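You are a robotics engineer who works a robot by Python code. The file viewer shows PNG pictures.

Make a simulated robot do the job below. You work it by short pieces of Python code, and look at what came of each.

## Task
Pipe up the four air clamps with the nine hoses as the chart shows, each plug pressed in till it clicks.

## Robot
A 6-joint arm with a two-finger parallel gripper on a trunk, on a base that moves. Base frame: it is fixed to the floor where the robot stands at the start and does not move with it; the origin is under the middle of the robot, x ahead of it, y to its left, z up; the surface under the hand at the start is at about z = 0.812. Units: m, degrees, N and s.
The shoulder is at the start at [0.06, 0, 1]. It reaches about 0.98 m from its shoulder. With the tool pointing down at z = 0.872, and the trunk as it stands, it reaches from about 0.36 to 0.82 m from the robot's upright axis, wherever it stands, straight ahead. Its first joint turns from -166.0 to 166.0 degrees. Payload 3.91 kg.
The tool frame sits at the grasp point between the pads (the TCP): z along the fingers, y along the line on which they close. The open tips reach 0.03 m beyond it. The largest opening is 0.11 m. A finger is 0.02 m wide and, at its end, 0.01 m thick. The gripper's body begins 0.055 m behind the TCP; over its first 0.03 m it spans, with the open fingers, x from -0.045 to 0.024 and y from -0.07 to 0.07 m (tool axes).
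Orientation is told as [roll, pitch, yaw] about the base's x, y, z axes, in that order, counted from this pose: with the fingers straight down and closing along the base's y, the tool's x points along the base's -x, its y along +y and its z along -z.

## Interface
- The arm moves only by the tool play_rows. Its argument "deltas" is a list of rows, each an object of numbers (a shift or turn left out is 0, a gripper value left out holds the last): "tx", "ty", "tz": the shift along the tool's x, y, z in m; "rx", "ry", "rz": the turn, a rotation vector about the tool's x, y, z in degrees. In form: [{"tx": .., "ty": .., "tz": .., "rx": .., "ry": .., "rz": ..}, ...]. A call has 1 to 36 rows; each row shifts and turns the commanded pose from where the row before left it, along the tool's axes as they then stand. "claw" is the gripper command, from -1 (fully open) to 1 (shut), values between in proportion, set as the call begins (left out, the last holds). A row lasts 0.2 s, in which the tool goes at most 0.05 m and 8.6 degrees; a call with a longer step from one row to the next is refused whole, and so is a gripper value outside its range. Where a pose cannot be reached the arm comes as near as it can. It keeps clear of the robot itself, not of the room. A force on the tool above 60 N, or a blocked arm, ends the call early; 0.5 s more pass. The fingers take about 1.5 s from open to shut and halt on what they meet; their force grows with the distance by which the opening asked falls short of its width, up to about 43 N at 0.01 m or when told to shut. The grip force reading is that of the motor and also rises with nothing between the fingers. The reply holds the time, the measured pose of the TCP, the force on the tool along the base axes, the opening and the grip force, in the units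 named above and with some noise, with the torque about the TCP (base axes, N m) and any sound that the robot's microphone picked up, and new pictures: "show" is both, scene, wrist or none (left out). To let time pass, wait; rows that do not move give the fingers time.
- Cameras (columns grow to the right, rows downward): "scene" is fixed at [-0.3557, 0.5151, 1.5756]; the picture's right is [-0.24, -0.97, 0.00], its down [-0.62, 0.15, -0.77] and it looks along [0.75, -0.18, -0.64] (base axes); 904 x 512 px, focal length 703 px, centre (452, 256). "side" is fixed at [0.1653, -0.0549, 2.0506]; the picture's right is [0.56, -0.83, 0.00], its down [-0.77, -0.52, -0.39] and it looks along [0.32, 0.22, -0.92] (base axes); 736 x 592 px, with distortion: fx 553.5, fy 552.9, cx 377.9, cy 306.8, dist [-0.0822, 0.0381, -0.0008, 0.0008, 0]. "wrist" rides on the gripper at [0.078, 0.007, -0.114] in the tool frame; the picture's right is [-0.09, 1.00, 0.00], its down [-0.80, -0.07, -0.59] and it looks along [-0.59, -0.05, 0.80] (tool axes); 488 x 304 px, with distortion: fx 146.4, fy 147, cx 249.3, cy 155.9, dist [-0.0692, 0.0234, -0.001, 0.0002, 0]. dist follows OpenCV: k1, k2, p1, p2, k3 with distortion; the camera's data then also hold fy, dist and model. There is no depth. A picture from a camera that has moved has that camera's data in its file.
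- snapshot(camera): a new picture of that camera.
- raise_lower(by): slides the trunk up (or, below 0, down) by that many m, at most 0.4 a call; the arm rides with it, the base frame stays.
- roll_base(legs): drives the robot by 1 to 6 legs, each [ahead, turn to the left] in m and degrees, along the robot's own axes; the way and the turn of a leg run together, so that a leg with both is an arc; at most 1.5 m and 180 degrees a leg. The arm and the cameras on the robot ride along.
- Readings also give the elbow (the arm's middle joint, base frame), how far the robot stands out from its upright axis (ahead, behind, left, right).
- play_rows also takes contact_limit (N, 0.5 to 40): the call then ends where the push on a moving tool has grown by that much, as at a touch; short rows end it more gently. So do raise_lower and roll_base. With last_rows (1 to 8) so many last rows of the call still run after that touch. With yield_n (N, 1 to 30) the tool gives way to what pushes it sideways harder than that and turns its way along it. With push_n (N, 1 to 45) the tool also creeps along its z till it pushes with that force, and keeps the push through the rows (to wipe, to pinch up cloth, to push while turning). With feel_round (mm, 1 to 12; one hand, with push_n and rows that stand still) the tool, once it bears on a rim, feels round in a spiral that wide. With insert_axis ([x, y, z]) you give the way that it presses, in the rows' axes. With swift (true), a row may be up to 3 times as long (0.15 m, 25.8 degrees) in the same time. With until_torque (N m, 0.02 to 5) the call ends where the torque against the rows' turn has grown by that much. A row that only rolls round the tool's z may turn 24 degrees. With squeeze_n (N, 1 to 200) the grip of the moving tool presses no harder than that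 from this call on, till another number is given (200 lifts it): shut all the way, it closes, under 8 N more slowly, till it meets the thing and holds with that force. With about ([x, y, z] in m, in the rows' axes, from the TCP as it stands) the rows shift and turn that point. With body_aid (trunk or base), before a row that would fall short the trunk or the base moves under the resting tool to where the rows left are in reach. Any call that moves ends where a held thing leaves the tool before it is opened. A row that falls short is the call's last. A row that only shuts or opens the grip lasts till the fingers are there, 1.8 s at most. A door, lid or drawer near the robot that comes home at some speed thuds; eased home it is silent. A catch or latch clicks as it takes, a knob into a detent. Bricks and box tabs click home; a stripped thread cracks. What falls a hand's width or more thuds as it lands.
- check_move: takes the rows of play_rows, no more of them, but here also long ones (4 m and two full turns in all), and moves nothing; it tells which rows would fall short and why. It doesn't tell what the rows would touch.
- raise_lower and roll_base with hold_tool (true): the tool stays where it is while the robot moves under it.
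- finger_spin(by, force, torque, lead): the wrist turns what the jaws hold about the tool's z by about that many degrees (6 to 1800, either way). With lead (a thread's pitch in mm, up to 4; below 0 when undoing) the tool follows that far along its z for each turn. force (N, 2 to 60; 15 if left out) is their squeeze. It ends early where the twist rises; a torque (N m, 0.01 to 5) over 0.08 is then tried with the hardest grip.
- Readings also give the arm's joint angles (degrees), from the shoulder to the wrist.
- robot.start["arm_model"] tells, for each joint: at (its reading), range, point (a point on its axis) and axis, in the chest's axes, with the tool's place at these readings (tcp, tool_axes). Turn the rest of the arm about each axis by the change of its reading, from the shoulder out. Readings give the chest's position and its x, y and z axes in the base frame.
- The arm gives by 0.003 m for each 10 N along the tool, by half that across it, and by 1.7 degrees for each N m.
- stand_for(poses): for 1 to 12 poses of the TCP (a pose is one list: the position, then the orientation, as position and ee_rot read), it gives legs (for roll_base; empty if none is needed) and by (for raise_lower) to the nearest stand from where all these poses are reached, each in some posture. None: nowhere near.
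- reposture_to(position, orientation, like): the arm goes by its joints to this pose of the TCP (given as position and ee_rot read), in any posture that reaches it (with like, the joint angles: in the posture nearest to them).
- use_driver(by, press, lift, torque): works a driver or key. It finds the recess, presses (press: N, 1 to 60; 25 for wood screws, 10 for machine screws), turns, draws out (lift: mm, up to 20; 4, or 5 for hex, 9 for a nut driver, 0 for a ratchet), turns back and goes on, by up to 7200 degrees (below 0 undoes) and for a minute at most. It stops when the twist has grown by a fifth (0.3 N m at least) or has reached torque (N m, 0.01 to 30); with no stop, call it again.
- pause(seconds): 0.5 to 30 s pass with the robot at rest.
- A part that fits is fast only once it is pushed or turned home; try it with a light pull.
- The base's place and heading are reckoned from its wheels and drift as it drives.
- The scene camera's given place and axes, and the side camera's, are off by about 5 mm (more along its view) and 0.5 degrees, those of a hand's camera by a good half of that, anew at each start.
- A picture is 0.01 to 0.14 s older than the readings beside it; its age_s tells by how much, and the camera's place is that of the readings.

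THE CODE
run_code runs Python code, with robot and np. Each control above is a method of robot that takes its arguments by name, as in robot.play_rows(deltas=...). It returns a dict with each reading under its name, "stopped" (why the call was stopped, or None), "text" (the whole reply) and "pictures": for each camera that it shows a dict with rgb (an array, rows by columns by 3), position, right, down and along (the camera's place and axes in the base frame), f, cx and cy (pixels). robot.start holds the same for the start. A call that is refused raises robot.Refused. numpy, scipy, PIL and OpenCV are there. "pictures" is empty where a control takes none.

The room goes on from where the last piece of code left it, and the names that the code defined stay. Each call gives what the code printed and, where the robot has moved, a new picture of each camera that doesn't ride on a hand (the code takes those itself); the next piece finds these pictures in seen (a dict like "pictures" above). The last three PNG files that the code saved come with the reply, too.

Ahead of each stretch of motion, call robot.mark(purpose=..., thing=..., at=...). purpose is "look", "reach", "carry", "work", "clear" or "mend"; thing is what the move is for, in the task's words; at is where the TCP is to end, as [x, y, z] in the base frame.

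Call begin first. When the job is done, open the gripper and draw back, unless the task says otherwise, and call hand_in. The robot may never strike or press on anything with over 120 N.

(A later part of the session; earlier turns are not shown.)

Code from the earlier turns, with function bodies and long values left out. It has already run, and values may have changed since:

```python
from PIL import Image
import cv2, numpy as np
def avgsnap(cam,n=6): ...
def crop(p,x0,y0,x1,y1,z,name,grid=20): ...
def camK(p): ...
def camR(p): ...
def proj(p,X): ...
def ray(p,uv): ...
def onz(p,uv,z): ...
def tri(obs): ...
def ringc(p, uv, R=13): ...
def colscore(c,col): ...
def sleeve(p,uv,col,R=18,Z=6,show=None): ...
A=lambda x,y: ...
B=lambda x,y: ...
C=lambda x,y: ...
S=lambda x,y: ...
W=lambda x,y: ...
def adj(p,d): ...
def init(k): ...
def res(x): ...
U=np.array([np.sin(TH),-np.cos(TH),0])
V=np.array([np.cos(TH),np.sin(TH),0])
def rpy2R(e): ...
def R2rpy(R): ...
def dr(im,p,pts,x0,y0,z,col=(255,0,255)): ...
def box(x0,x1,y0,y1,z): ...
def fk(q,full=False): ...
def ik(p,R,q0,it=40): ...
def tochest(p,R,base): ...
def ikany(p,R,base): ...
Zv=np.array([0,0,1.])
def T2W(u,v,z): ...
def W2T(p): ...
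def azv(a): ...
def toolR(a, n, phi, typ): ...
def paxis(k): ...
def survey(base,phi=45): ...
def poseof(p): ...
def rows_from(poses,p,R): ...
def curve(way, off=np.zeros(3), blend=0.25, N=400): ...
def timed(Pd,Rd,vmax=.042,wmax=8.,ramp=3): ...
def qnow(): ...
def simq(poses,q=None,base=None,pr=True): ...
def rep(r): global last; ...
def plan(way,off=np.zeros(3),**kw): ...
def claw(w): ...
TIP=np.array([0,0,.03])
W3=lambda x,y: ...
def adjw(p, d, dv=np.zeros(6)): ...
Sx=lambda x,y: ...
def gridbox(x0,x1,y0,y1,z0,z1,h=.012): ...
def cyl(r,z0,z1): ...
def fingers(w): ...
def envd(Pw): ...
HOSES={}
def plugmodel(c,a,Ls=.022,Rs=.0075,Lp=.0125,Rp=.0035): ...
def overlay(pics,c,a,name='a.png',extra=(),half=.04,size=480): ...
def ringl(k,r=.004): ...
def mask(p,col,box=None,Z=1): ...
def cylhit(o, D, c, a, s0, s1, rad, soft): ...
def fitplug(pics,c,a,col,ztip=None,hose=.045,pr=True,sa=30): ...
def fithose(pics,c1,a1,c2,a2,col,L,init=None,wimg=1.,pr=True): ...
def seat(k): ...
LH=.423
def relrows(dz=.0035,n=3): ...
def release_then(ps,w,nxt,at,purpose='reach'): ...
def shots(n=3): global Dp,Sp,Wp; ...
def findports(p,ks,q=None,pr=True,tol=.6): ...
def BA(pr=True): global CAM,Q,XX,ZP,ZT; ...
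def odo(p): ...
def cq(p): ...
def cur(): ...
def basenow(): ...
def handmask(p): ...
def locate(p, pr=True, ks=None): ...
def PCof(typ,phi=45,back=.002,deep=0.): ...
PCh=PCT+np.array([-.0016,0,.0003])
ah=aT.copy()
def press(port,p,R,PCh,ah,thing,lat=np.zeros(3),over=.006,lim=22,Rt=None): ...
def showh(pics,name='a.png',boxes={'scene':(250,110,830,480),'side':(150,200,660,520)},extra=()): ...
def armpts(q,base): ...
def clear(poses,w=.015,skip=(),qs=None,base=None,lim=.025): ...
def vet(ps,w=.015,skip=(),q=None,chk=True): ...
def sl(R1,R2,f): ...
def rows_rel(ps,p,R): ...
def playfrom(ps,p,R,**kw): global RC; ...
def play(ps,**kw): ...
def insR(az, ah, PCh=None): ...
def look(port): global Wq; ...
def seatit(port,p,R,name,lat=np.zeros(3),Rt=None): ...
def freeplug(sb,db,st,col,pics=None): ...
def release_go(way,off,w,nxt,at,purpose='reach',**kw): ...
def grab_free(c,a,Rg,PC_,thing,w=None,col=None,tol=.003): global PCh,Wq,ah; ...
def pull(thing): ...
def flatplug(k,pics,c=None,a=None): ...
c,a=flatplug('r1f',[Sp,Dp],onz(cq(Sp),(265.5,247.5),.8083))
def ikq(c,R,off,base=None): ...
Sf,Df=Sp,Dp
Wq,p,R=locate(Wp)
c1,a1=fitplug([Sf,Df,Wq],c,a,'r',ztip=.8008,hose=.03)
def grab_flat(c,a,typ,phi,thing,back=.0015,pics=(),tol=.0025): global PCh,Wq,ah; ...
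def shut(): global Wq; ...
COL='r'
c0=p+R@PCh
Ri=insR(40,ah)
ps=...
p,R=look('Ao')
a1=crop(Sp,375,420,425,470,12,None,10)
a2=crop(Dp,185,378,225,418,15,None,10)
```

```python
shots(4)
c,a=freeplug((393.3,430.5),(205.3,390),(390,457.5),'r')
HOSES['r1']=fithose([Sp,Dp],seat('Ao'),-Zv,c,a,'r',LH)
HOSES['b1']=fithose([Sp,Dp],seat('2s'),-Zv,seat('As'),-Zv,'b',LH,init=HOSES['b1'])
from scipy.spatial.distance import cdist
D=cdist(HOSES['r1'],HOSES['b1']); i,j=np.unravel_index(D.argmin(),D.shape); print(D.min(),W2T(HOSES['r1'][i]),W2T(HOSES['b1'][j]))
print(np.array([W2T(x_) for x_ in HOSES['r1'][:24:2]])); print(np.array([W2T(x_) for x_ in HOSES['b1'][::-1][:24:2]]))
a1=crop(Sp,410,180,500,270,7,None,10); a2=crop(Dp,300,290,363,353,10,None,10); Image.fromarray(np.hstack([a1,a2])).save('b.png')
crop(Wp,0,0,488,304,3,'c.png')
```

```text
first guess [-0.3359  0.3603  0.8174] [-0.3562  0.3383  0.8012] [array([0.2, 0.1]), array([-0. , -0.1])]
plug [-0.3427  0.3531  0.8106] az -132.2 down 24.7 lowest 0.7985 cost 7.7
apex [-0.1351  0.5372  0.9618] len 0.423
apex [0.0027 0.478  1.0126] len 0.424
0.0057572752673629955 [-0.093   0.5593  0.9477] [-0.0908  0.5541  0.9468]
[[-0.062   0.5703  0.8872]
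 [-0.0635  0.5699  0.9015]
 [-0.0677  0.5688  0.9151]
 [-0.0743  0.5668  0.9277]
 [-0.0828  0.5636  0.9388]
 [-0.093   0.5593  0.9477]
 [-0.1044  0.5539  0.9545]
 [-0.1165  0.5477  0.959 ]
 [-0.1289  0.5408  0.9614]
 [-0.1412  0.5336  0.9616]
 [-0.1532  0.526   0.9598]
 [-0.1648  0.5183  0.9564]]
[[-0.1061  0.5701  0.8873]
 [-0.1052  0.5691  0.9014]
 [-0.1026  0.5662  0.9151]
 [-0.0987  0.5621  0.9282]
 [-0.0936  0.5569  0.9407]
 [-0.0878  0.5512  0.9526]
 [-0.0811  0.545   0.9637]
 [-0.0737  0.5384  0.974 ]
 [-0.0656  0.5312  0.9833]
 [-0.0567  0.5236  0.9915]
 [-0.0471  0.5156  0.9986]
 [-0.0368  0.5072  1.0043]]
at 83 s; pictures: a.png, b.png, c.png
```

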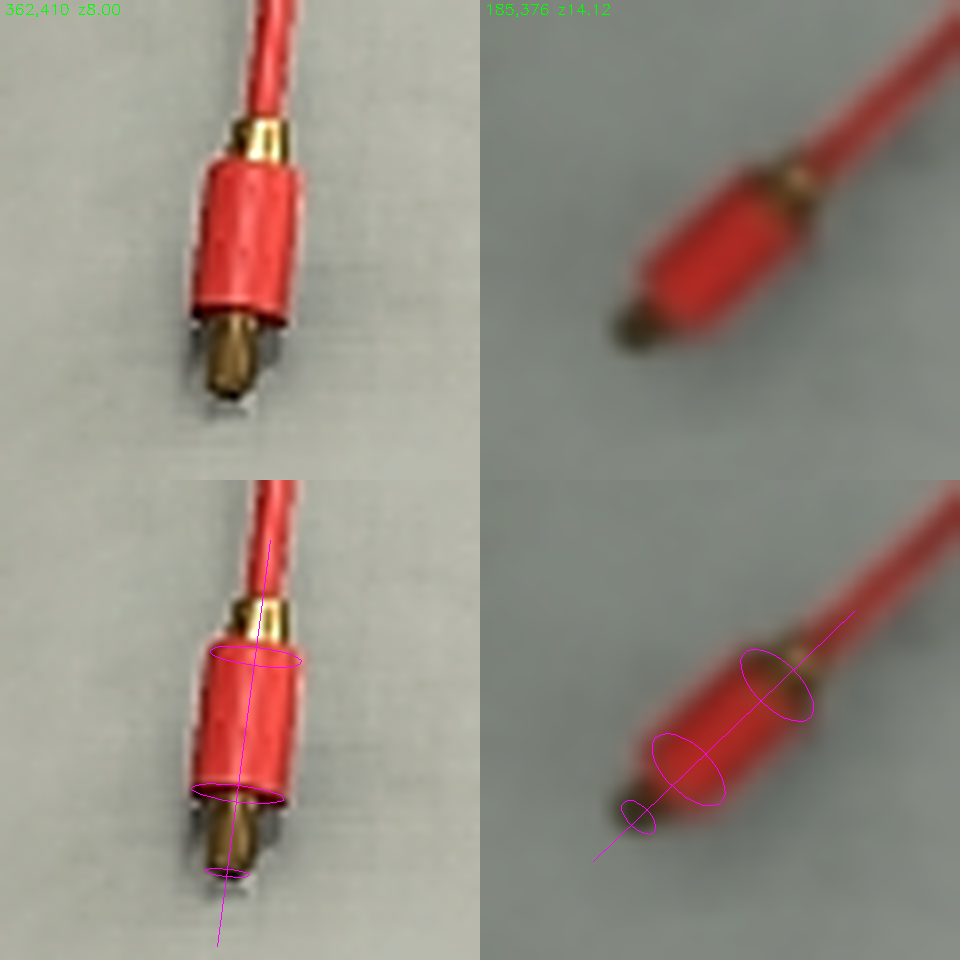

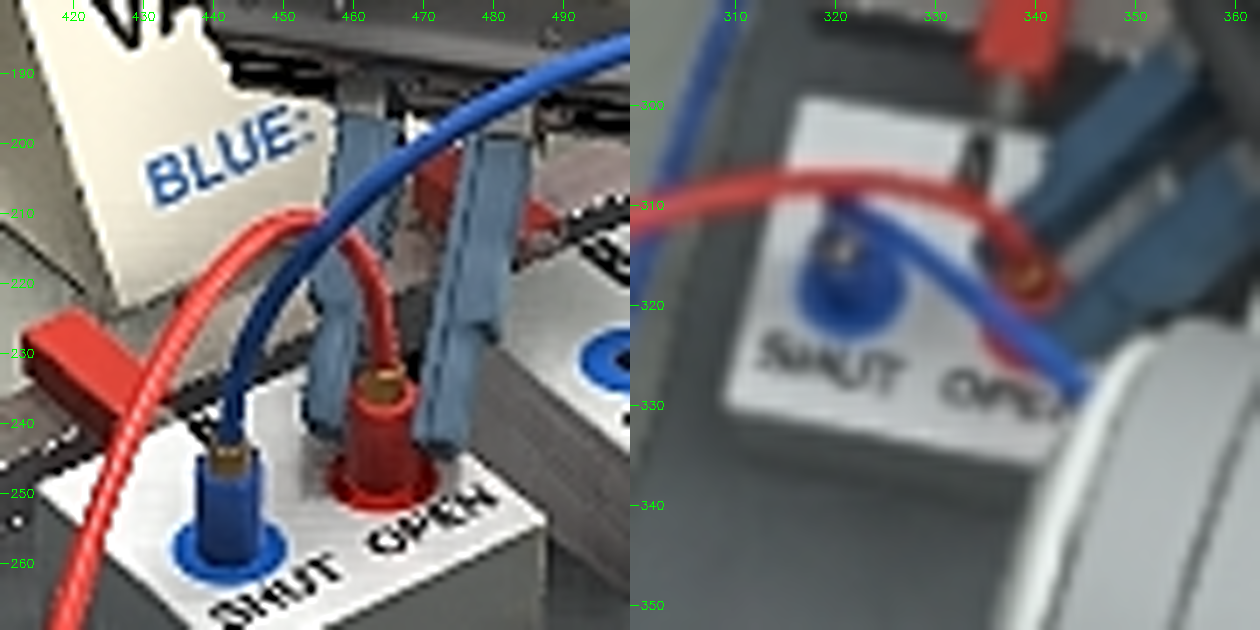

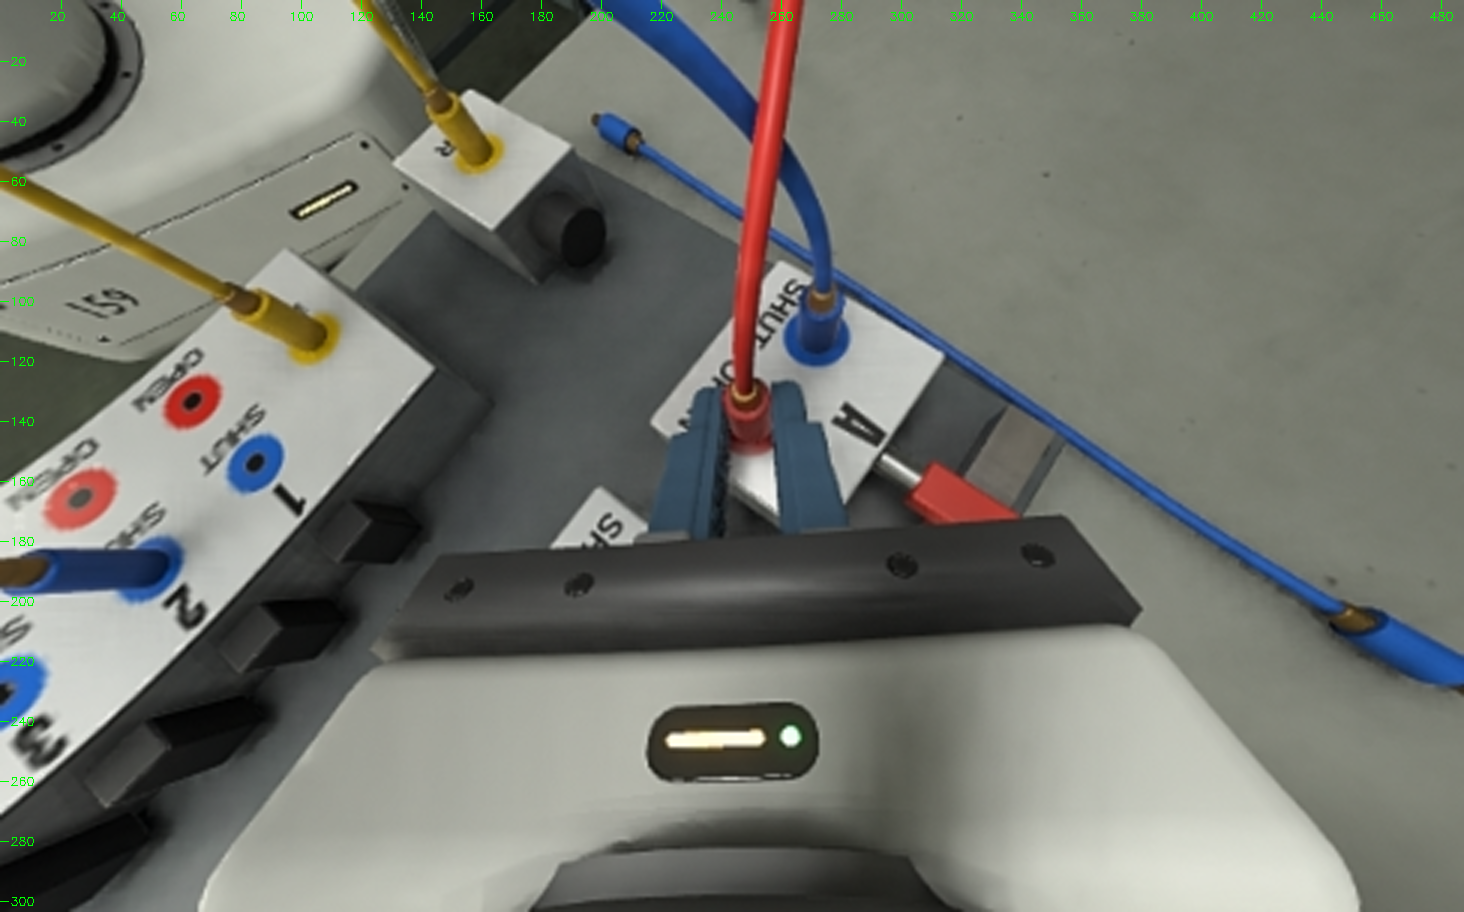

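```python
c,a=fitplug([Sp,Dp],c,a,'r',ztip=.8008)
PCU,aU,nU=PCof('U',45,.0015,.005); Rg=toolR(a,Zv,45,'U'); p,R=cur(); c0=p+R@PCU
def vertR(az,typ='U',phi=45,down=None):
    # hand with the plug pointing toward az, slanting 'down' degrees (default: the tool upright)
    d=np.radians(90-phi if down is None else down); return toolR(azv(az)*np.cos(d)-Zv*np.sin(d),azv(az)*np.sin(d)+Zv*np.cos(d),phi,typ)
way=[(c0+azv(40)*.035+.04*Zv,R),(T2W(-.08,.61,1.02),sl(R,Rg,.25)),(T2W(-.24,.47,1.0),sl(R,Rg,.65)),(c-.035*Rg[:,2],Rg)]
qq=vet(plan(way,PCU),.034)
def plugclear(ps,PC_,a_,skip=()):
    for h,P in HOSES.items():
        if h in skip: continue
        d=[cdist(p+R@PC_+np.outer([-.011,0,.011,.024],R@a_),P).min() for p,R in ps]
        if min(d)<.04: print('  plug to',h,round(min(d)-.01,3),'row',int(np.argmin(d)))
Ri=toolR(-Zv,azv(0),45,'U')
way2=[(c+.10*Zv+.04*U+.02*V,vertR(-125,down=30)),(T2W(-.17,.39,1.05),vertR(-100,down=38)),(T2W(-.04,.39,1.085),vertR(-65,down=42)),(T2W(.09,.36,1.04),vertR(-25,down=55)),(seat('2o')+.075*Zv,vertR(-3,down=84)),(seat('2o')+.024*Zv,Ri)]
ps2=timed(*curve([(c,Rg)]+way2,PCU),vmax=.032,wmax=7); q2=vet(ps2,q=qq[-1],skip=['r1']); plugclear(ps2,PCU,aU,['r1']); print(np.round(q2[::3]))
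```

```text
plug [-0.3431  0.3522  0.8121] az -131.6 down 22.0 lowest 0.8009 cost 7.0
n 17 q end [-61.  29. 114.  33.  46.  55.] min [-61.  24.  69.  30.  46.  34.] max [-17.  49. 114.  33. 101.  55.] step [4. 4. 7. 1. 6. 3.] margin 14 err 0.0
clear {'fing': (0.0102, 'A', 0)} hoses {('r1', 'fing'): (0.014, 0)}
every row is in reach
n 30 q end [  19.   22.  128.   35.   68. -156.] min [ -63.  -12.  112.   -0.   42. -156.] max [ 19.  32. 131.  35.  73.  60.] step [ 6.  6.  3.  6.  3. 14.] margin 16 err 0.0
clear {'fing': (0.0089, 'table', 0)} hoses {('b1', 'fing'): (0.024, 29)}
  plug to y 0.029 row 14
[[ -63.   32.  115.   34.   42.   53.]
 [ -62.   23.  114.   22.   49.   60.]
 [ -58.   13.  114.   12.   59.   54.]
 [ -52.    5.  112.    6.   68.   40.]
 [ -44.   -2.  114.    2.   73.   15.]
 [ -34.   -7.  117.   -0.   73.  -15.]
 [ -20.  -11.  124.    4.   66.  -50.]
 [  -3.  -11.  128.   12.   62.  -90.]
 [  11.   -0.  131.   27.   64. -127.]
 [  19.   17.  129.   34.   68. -152.]]
at 83 s; pictures: scene, side
```

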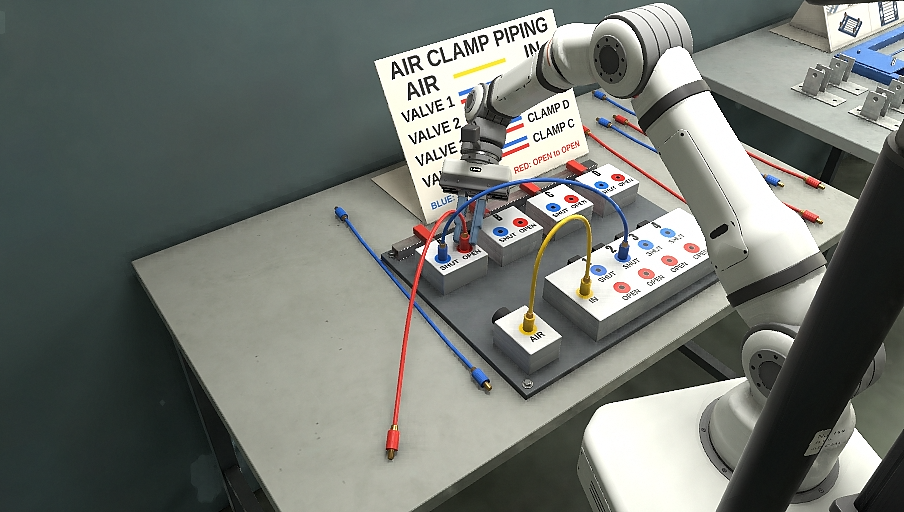

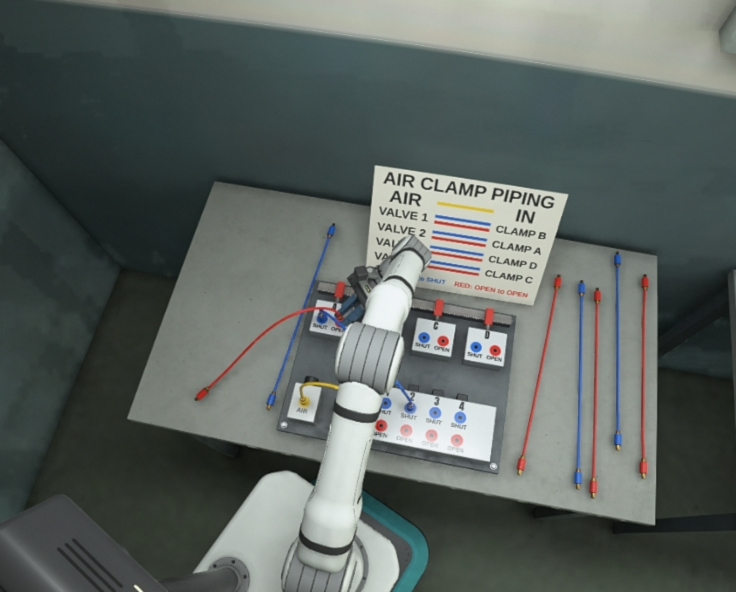

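```python
Sf,Df=Sp,Dp
release_go(way,PCU,.032,'red hose, second plug',c-Rg@PCU)
shots(); Wq,p,R=locate(Wp)
c1,a1=fitplug([Sp,Wq],c,a,'r',ztip=.8008); overlay([Sp,Sf,Wq],c1,a1); crop(Wp,0,0,488,304,3,'b.png')
print(W2T(c1-(p+R@PCU)))
```

```text
stop: None | t 87.2 | tcp(T) [-0.3272  0.3688  0.8679] rpy [  0.1  23.2 -18.8] | F [0.1, -0.1, 0.1] | w 0.0326 0.0 | q [-61.2  29.1 114.3  32.8  45.6  54.9] zc 1.0001
   ["joints allow a turn about the tool's z of: [110.0, -220.0]"]
no rings
plug [-0.3426  0.3517  0.8133] az -131.3 down 25.5 lowest 0.8009 cost 8.5
[-0.0072 -0.008  -0.0322]
at 87 s; pictures: scene, side, a.png, b.png
```

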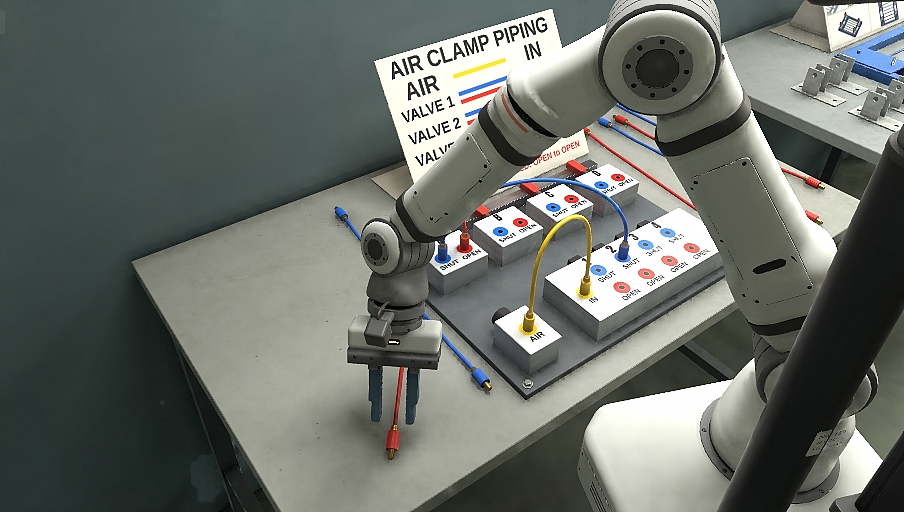

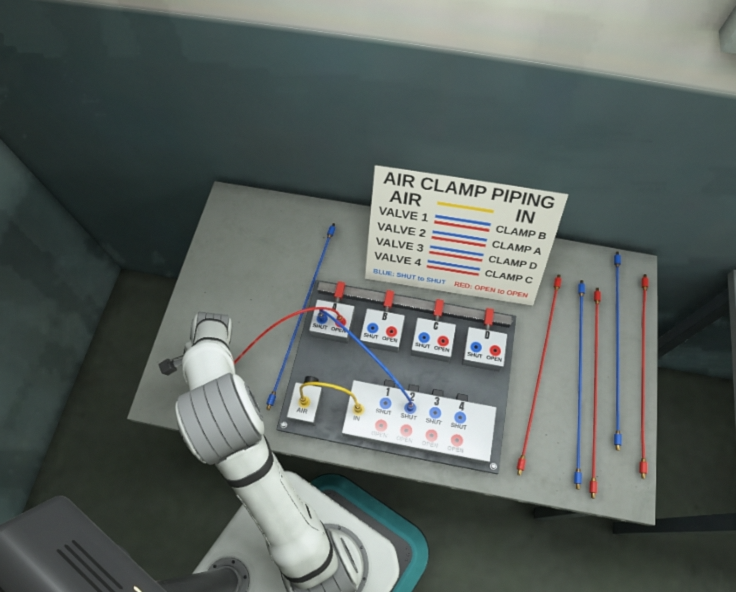

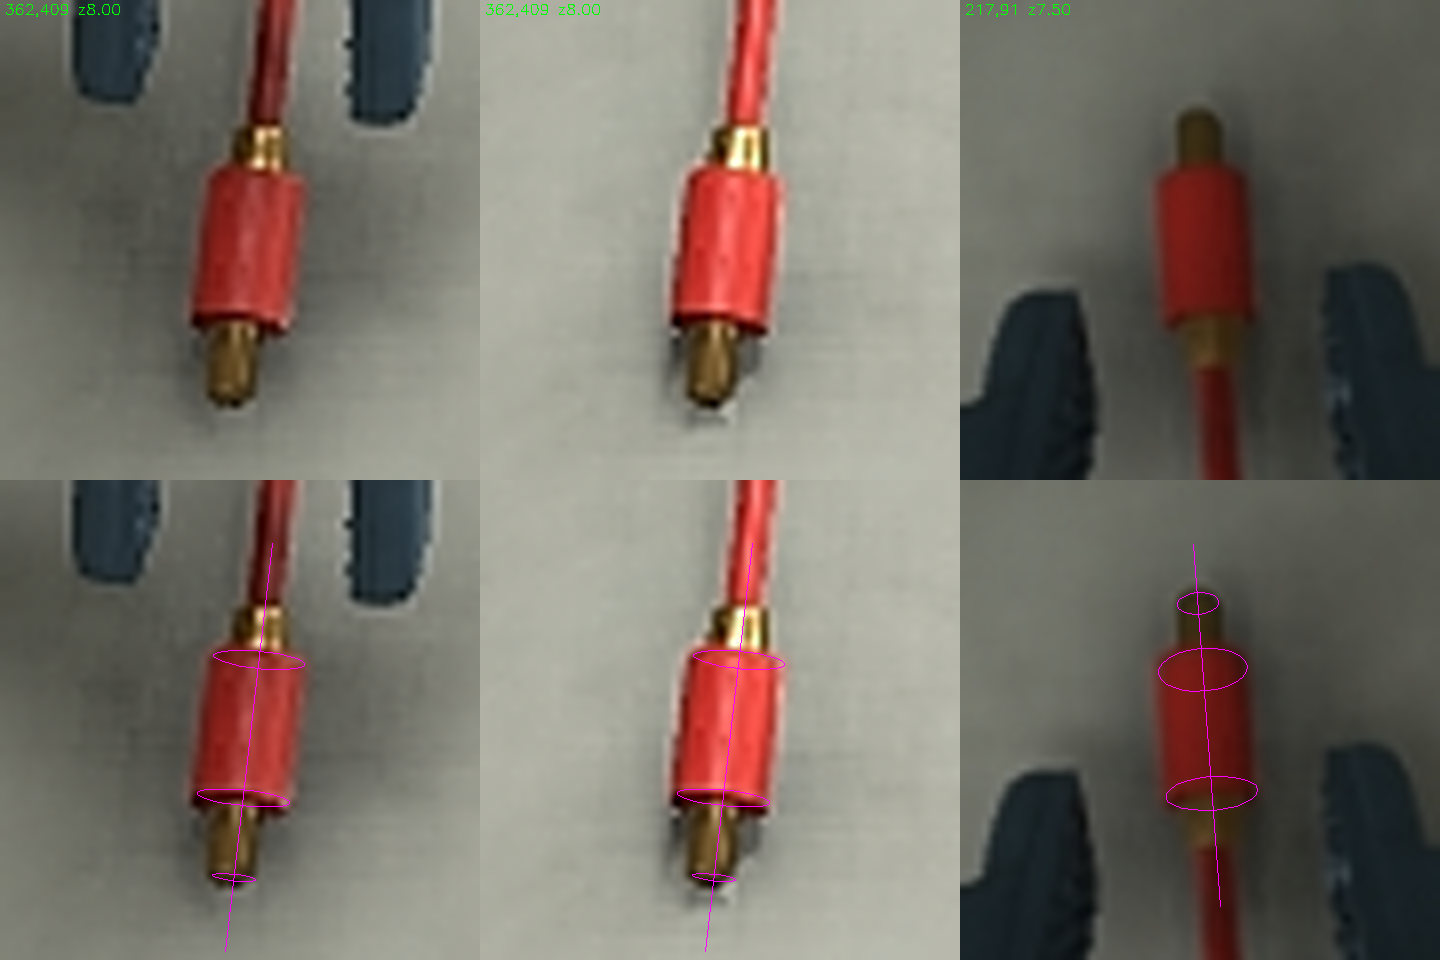

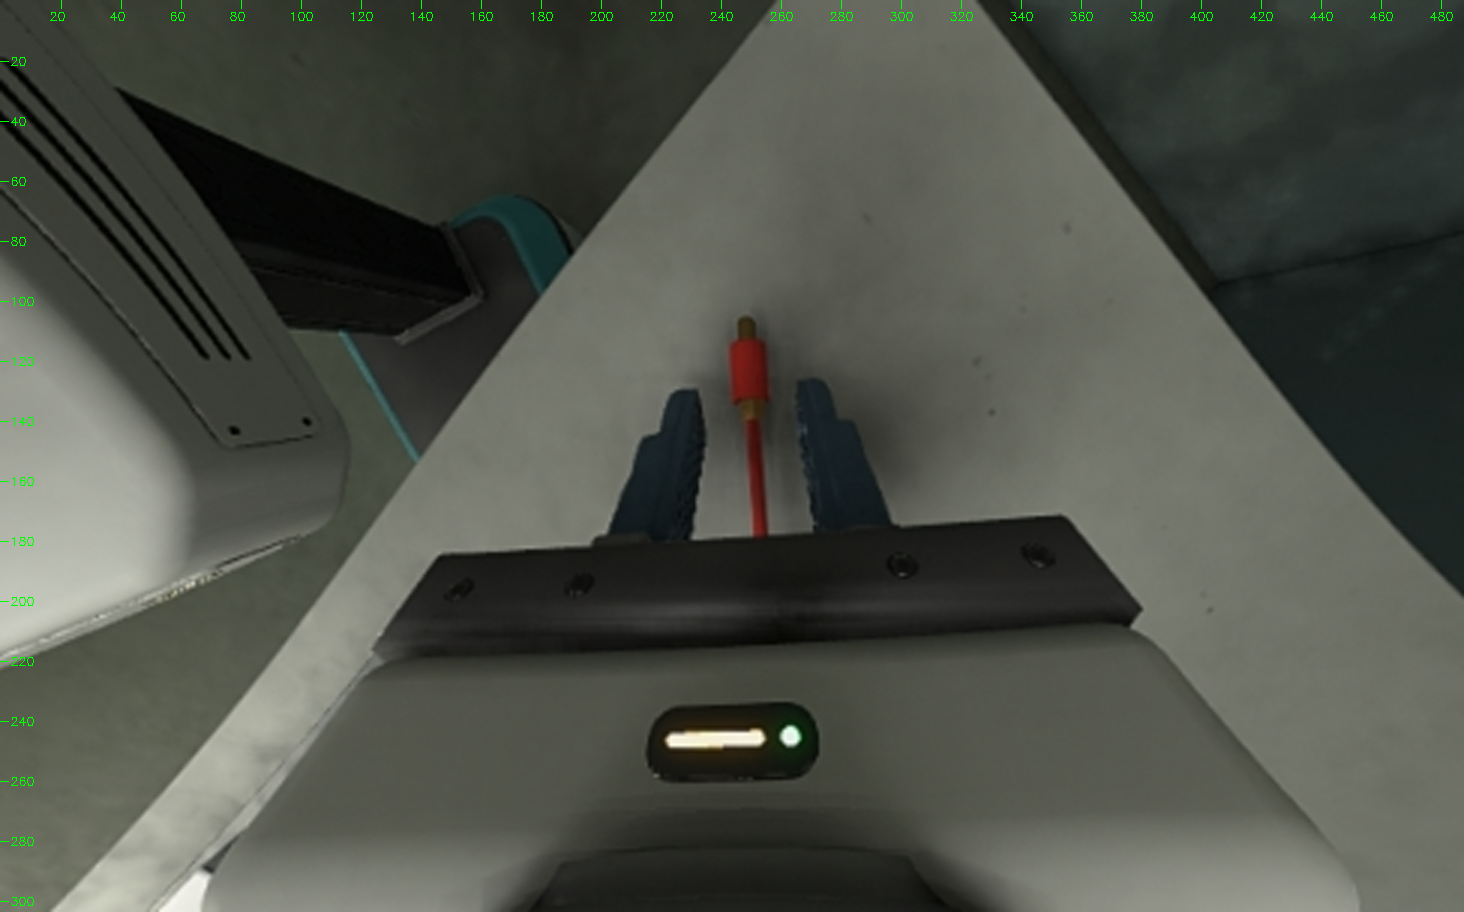

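```python
a1=a1+a; a1/=np.linalg.norm(a1); c1=c1-.0007*Zv
grab_free(c1,a1,toolR(a1,Zv,45,'U'),PCU,'red hose, second plug')
```

```text
clear {'fing': (0.003, 'table', 4)} hoses {('r1', 'fing'): (0.013, 3), ('r1', 'body'): (0.016, 4)}
stop: None | t 88.6 | tcp(T) [-0.3343  0.362   0.8374] rpy [ -0.1  21.2 -18.4] | F [0.5, -0.5, 0.1] | w 0.0326 0.0 | q [-63.2  32.1 115.   33.1  41.1  54.9] zc 1.0002
   ["joints allow a turn about the tool's z of: [110.0, -220.0]"]
no rings
plug off: along 2.4 out -1.2 side -0.4
stop: None | t 89.3 | tcp(T) [-0.3344  0.362   0.8371] rpy [ -0.1  21.2 -18.4] | F [0.0, 0.1, 0.3] | w 0.0146 43.4 | q [-63.2  32.2 115.   33.1  41.1  54.8] zc 1.0001
   ['mean force: [-0.24, -0.3, 0.1]', "joints allow a turn about the tool's z of: [110.0, -220.0]"]
no rings
at 89 s; pictures: scene, side, a.png, b.png
```

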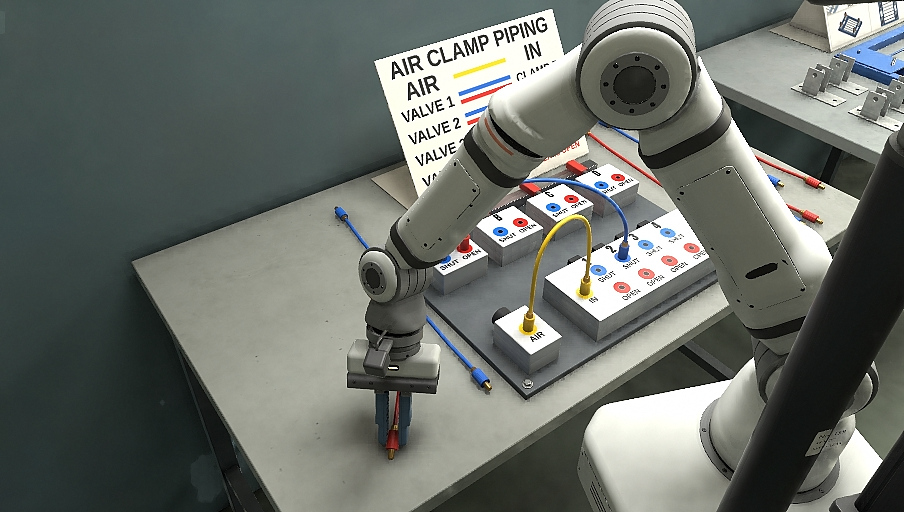

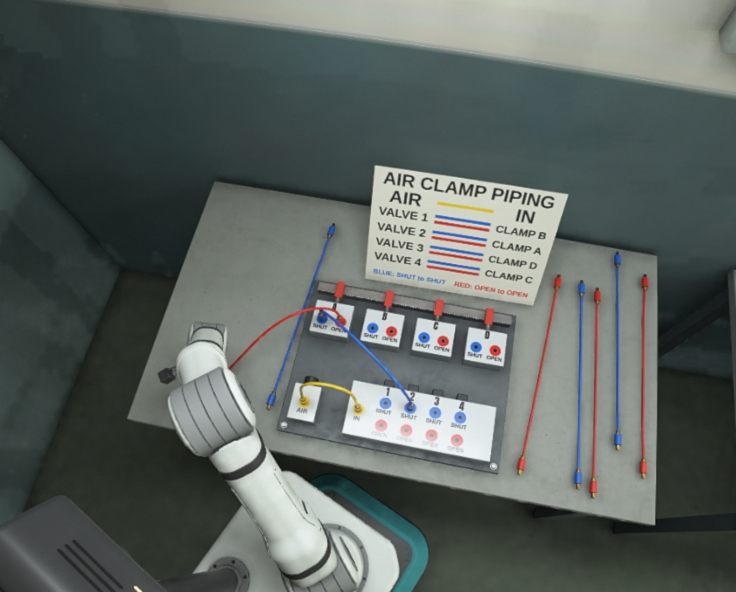

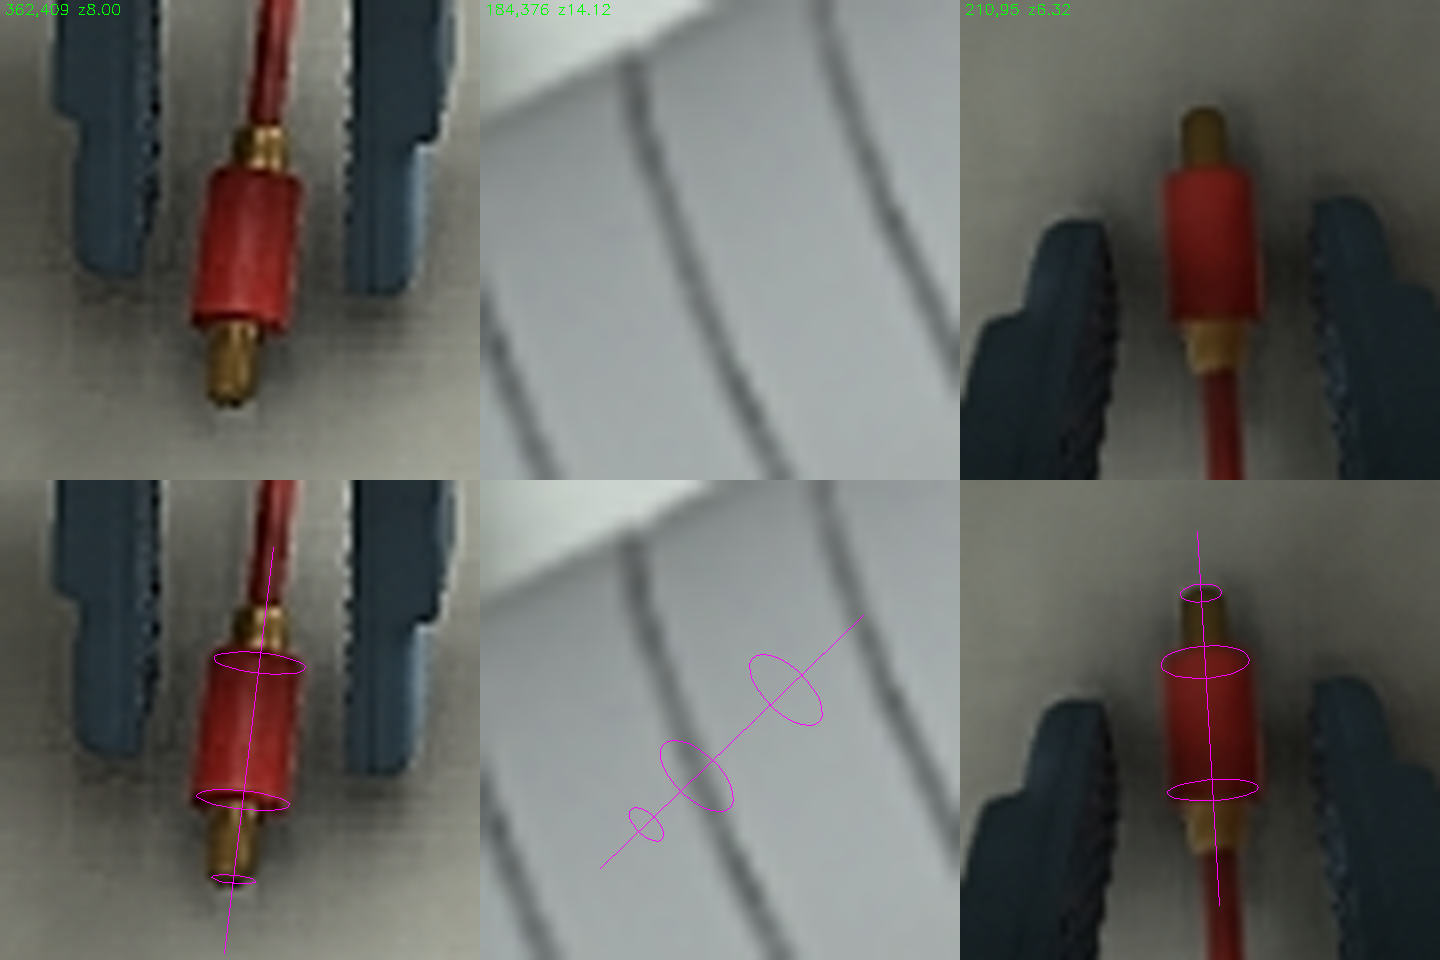

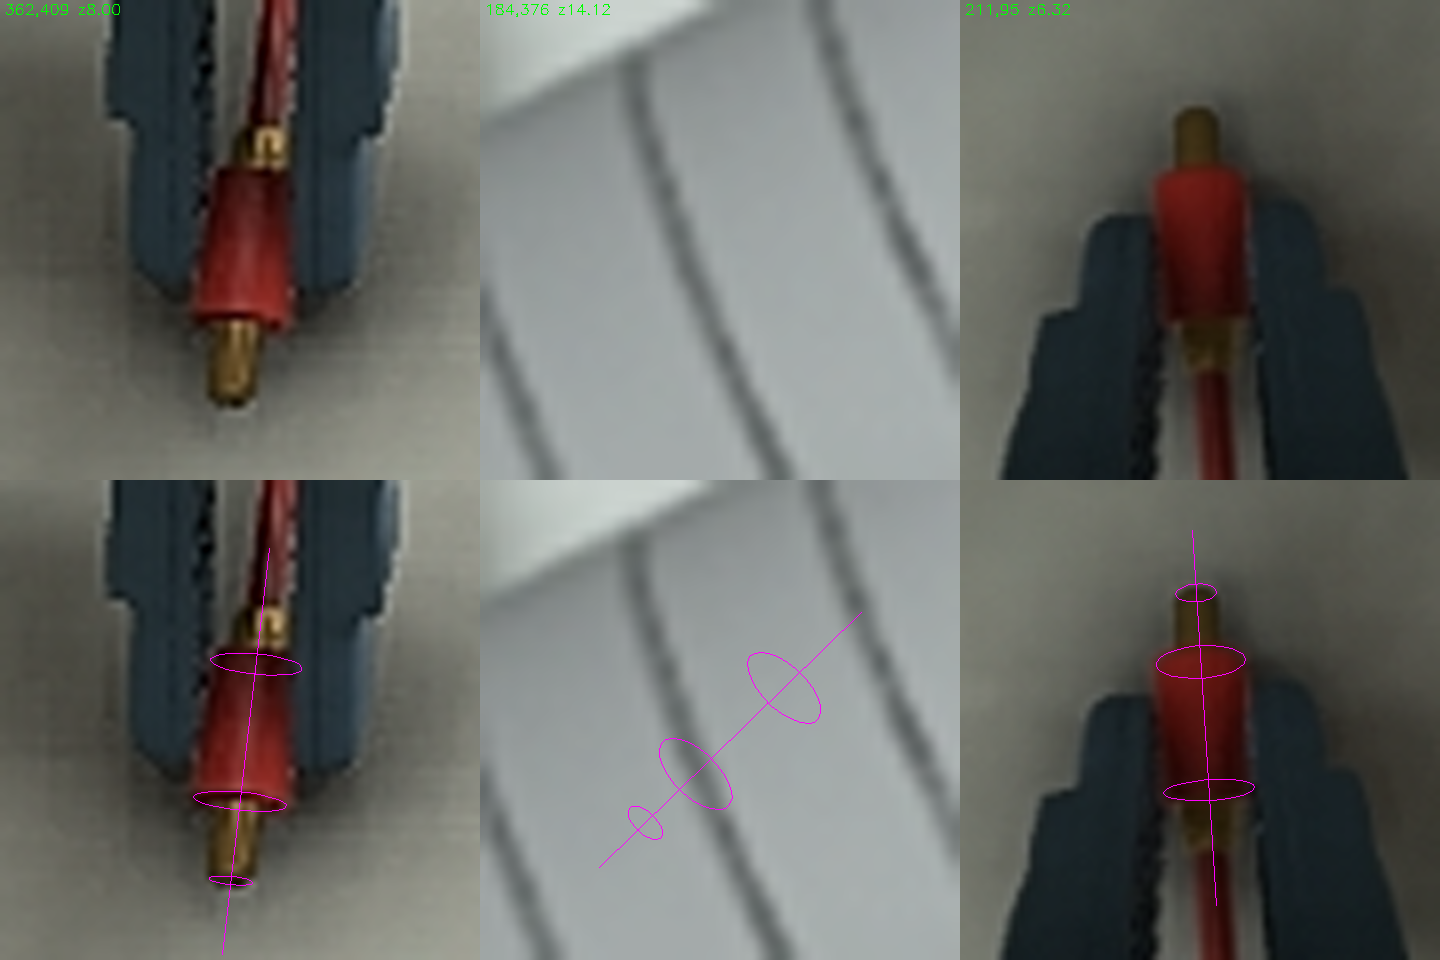

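```python
p,R=cur(); c0=p+R@PCh; Ri=insR(0,ah)
way2=[(c0+.10*Zv+.045*U+.03*V,vertR(-125,down=30)),(T2W(-.17,.39,1.05),vertR(-100,down=38)),(T2W(-.04,.39,1.085),vertR(-65,down=42)),(T2W(.09,.36,1.04),vertR(-25,down=55)),(seat('2o')+.075*Zv,vertR(-3,down=84)),(seat('2o')+.024*Zv,Ri)]
ps=plan(way2,PCh,vmax=.03,wmax=6.6); vet(ps,skip=['r1']); plugclear(ps,PCh,ah,['r1'])
robot.mark(purpose='carry',thing='red hose to valve 2 OPEN',at=[float(x_) for x_ in seat('2o')-Ri@PCh])
play(ps); p,R=look('2o')
```

```text
n 32 q end [  19.   21.  128.   34.   68. -156.] min [ -63.  -12.  112.   -0.   42. -156.] max [ 19.  31. 130.  34.  74.  60.] step [ 5.  6.  3.  5.  3. 13.] margin 16 err 0.0
clear {'fing': (0.0107, 'table', 0)} hoses {('b1', 'fing'): (0.025, 31)}
every row is in reach
  plug to y 0.029 row 15
stop: None | t 96.3 | tcp(T) [0.1488 0.3573 0.9122] rpy [  0.  -44.8 112.6] | F [0.3, -0.6, 0.0] | w 0.0145 42.7 | q [  19.    21.7  127.6   34.5   68.3 -155.8] zc 1.0002
   ["joints allow a turn about the tool's z of: [320.0, -10.0]"]
rings ['Bo', 'Cs', '3s', '2o', '3o'] d(T) mm [-0.4 -0.5 -0.7] deg [ 0.07 -0.    0.02] res 0.3
plug-seat [0.     0.0034 0.021 ] axis [ 0.0027 -0.     -1.    ]
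at 96 s; pictures: scene, side, a.png, b.png
```

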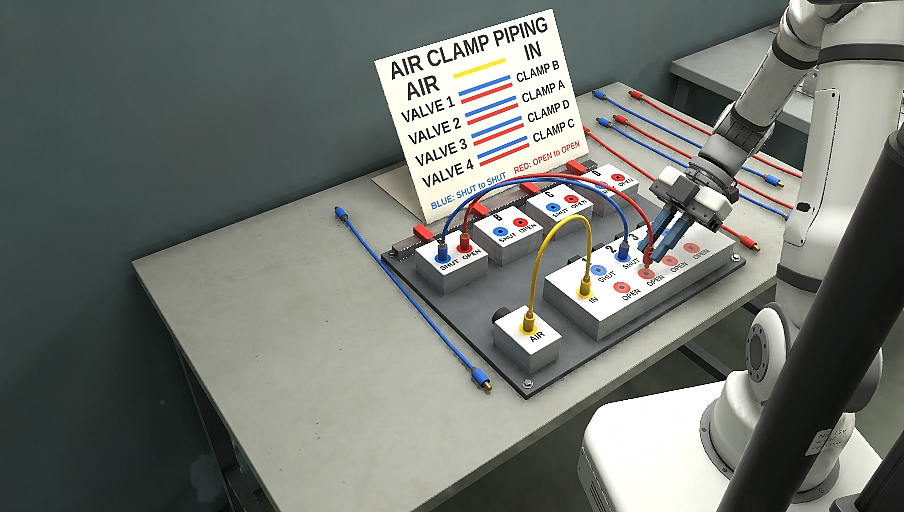

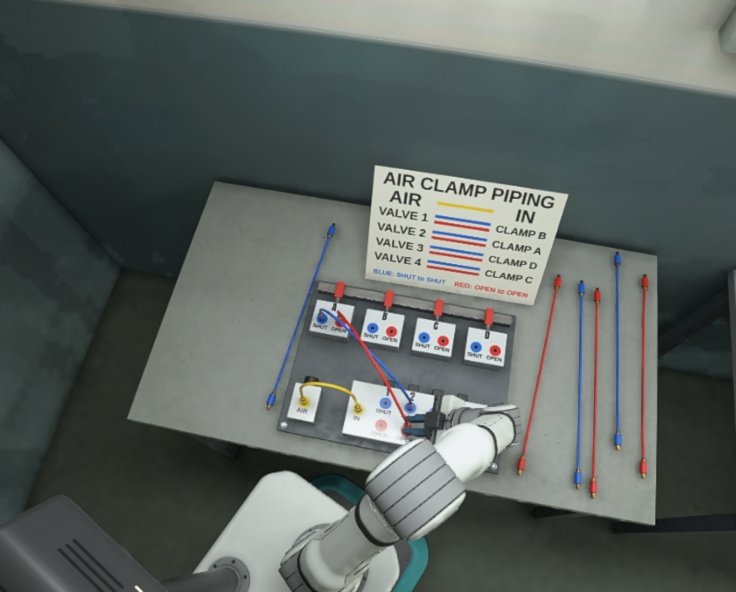

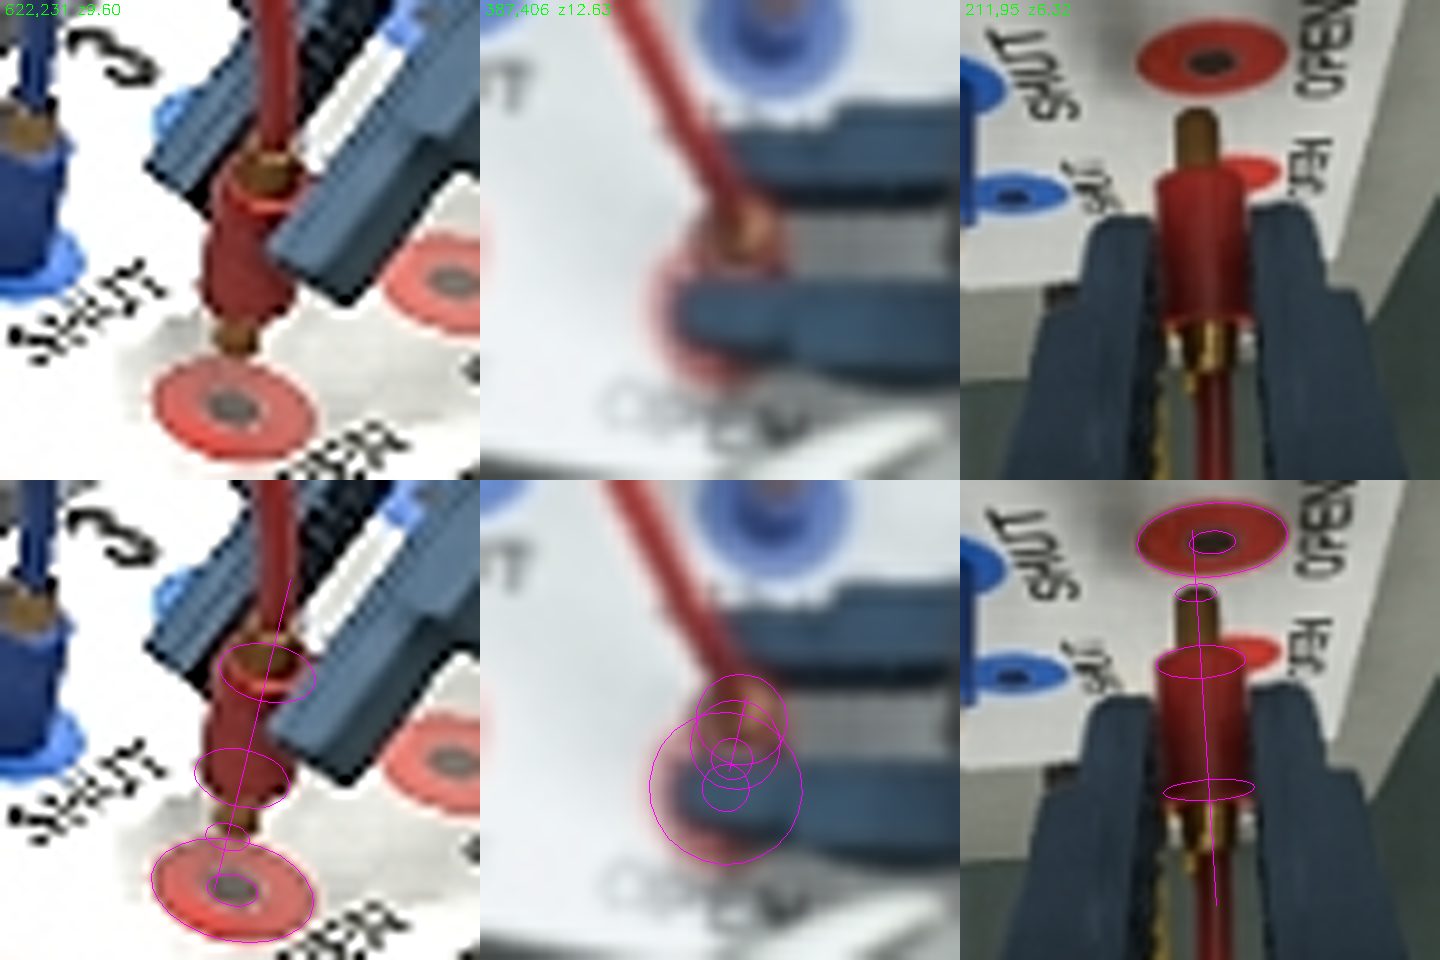

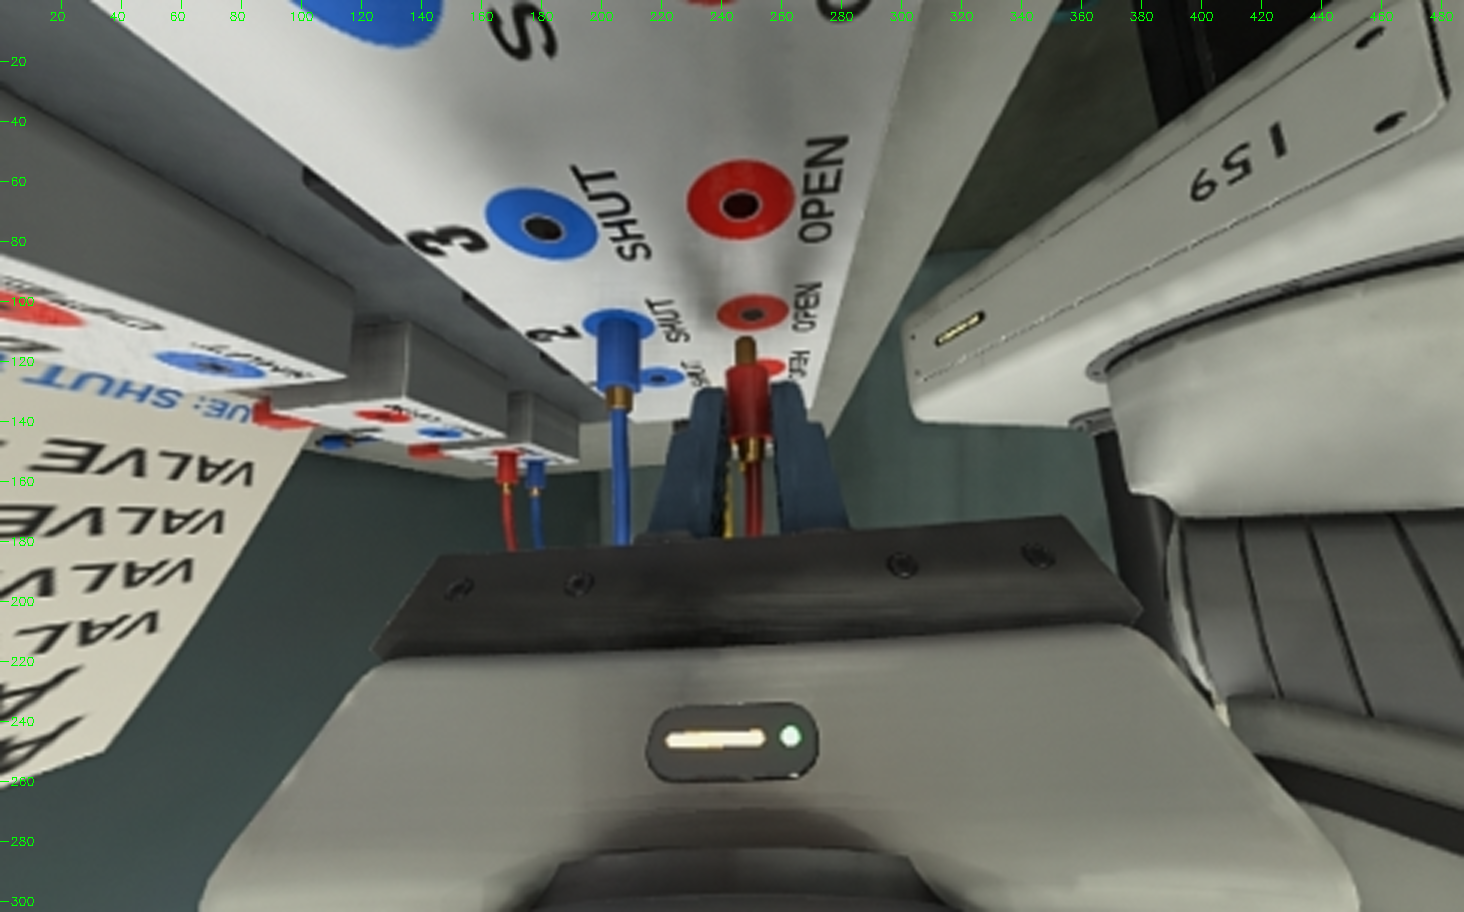

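```python
def tilt(ah,deg):
    phi=np.degrees(np.arccos(ah[2]))+deg; return np.array([np.sign(ah[0])*np.sin(np.radians(phi)),0,np.cos(np.radians(phi))])
ah=tilt(ah,2.0); PCh=PCh+R.T@U*.0006
seatit('2o',p,R,'red plug in valve 2 OPEN',lat=.0003*V,Rt=insR(0,ah))
HOSES['r1']=fithose([Sp,Dp],seat('Ao'),-Zv,seat('2o'),-Zv,'r',LH)
HOSES['b1']=fithose([Sp,Dp],seat('2s'),-Zv,seat('As'),-Zv,'b',LH,init=HOSES['b1']); showh([Sp,Dp],'b.png')
print(np.array([W2T(x_) for x_ in HOSES['r1'][::-1][:30:3]]))
```

```text
stop: None | t 97.8 | tcp(T) [0.1484 0.353  0.8902] rpy [ -0.1 -48.  112.9] | F [3.0, 3.5, 14.2] | w 0.0145 43.0 | q [  20.1   26.2  127.5   35.9   67.8 -159.6] zc 1.0003
   ["joints allow a turn about the tool's z of: [330.0, -10.0]", 'heard: snap']
still to go mm -0.0 torque [0.38, -0.01, -0.07]
stop: None | t 98.6 | tcp(T) [0.1485 0.3526 0.8898] rpy [  0.1 -46.9 112.8] | F [2.9, -2.6, -10.2] | w 0.0145 43.1 | q [  19.7   25.5  127.9   35.5   67.1 -158.9] zc 0.9996
   ['mean force: [2.12, -1.18, -10.18]', "joints allow a turn about the tool's z of: [330.0, -10.0]"]
rings ['3s', '3o'] d(T) mm [-0.2  0.9 -0.7] deg [-0.01  0.04 -0.01] res 0.13
SNAP [-0.0003 -0.0001 -0.0007]
apex [0.0277 0.463  1.0131] len 0.423
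apex [-0.0008  0.476   1.0109] len 0.423
[[0.131  0.3535 0.8873]
 [0.1288 0.3551 0.9085]
 [0.1229 0.3596 0.9286]
 [0.1145 0.3669 0.9471]
 [0.1047 0.3767 0.9634]
 [0.0936 0.3884 0.9777]
 [0.0816 0.4015 0.9897]
 [0.0688 0.4157 0.9996]
 [0.0554 0.4308 1.0069]
 [0.0416 0.4467 1.0114]]
at 99 s; pictures: scene, side, a.png, b.png
```

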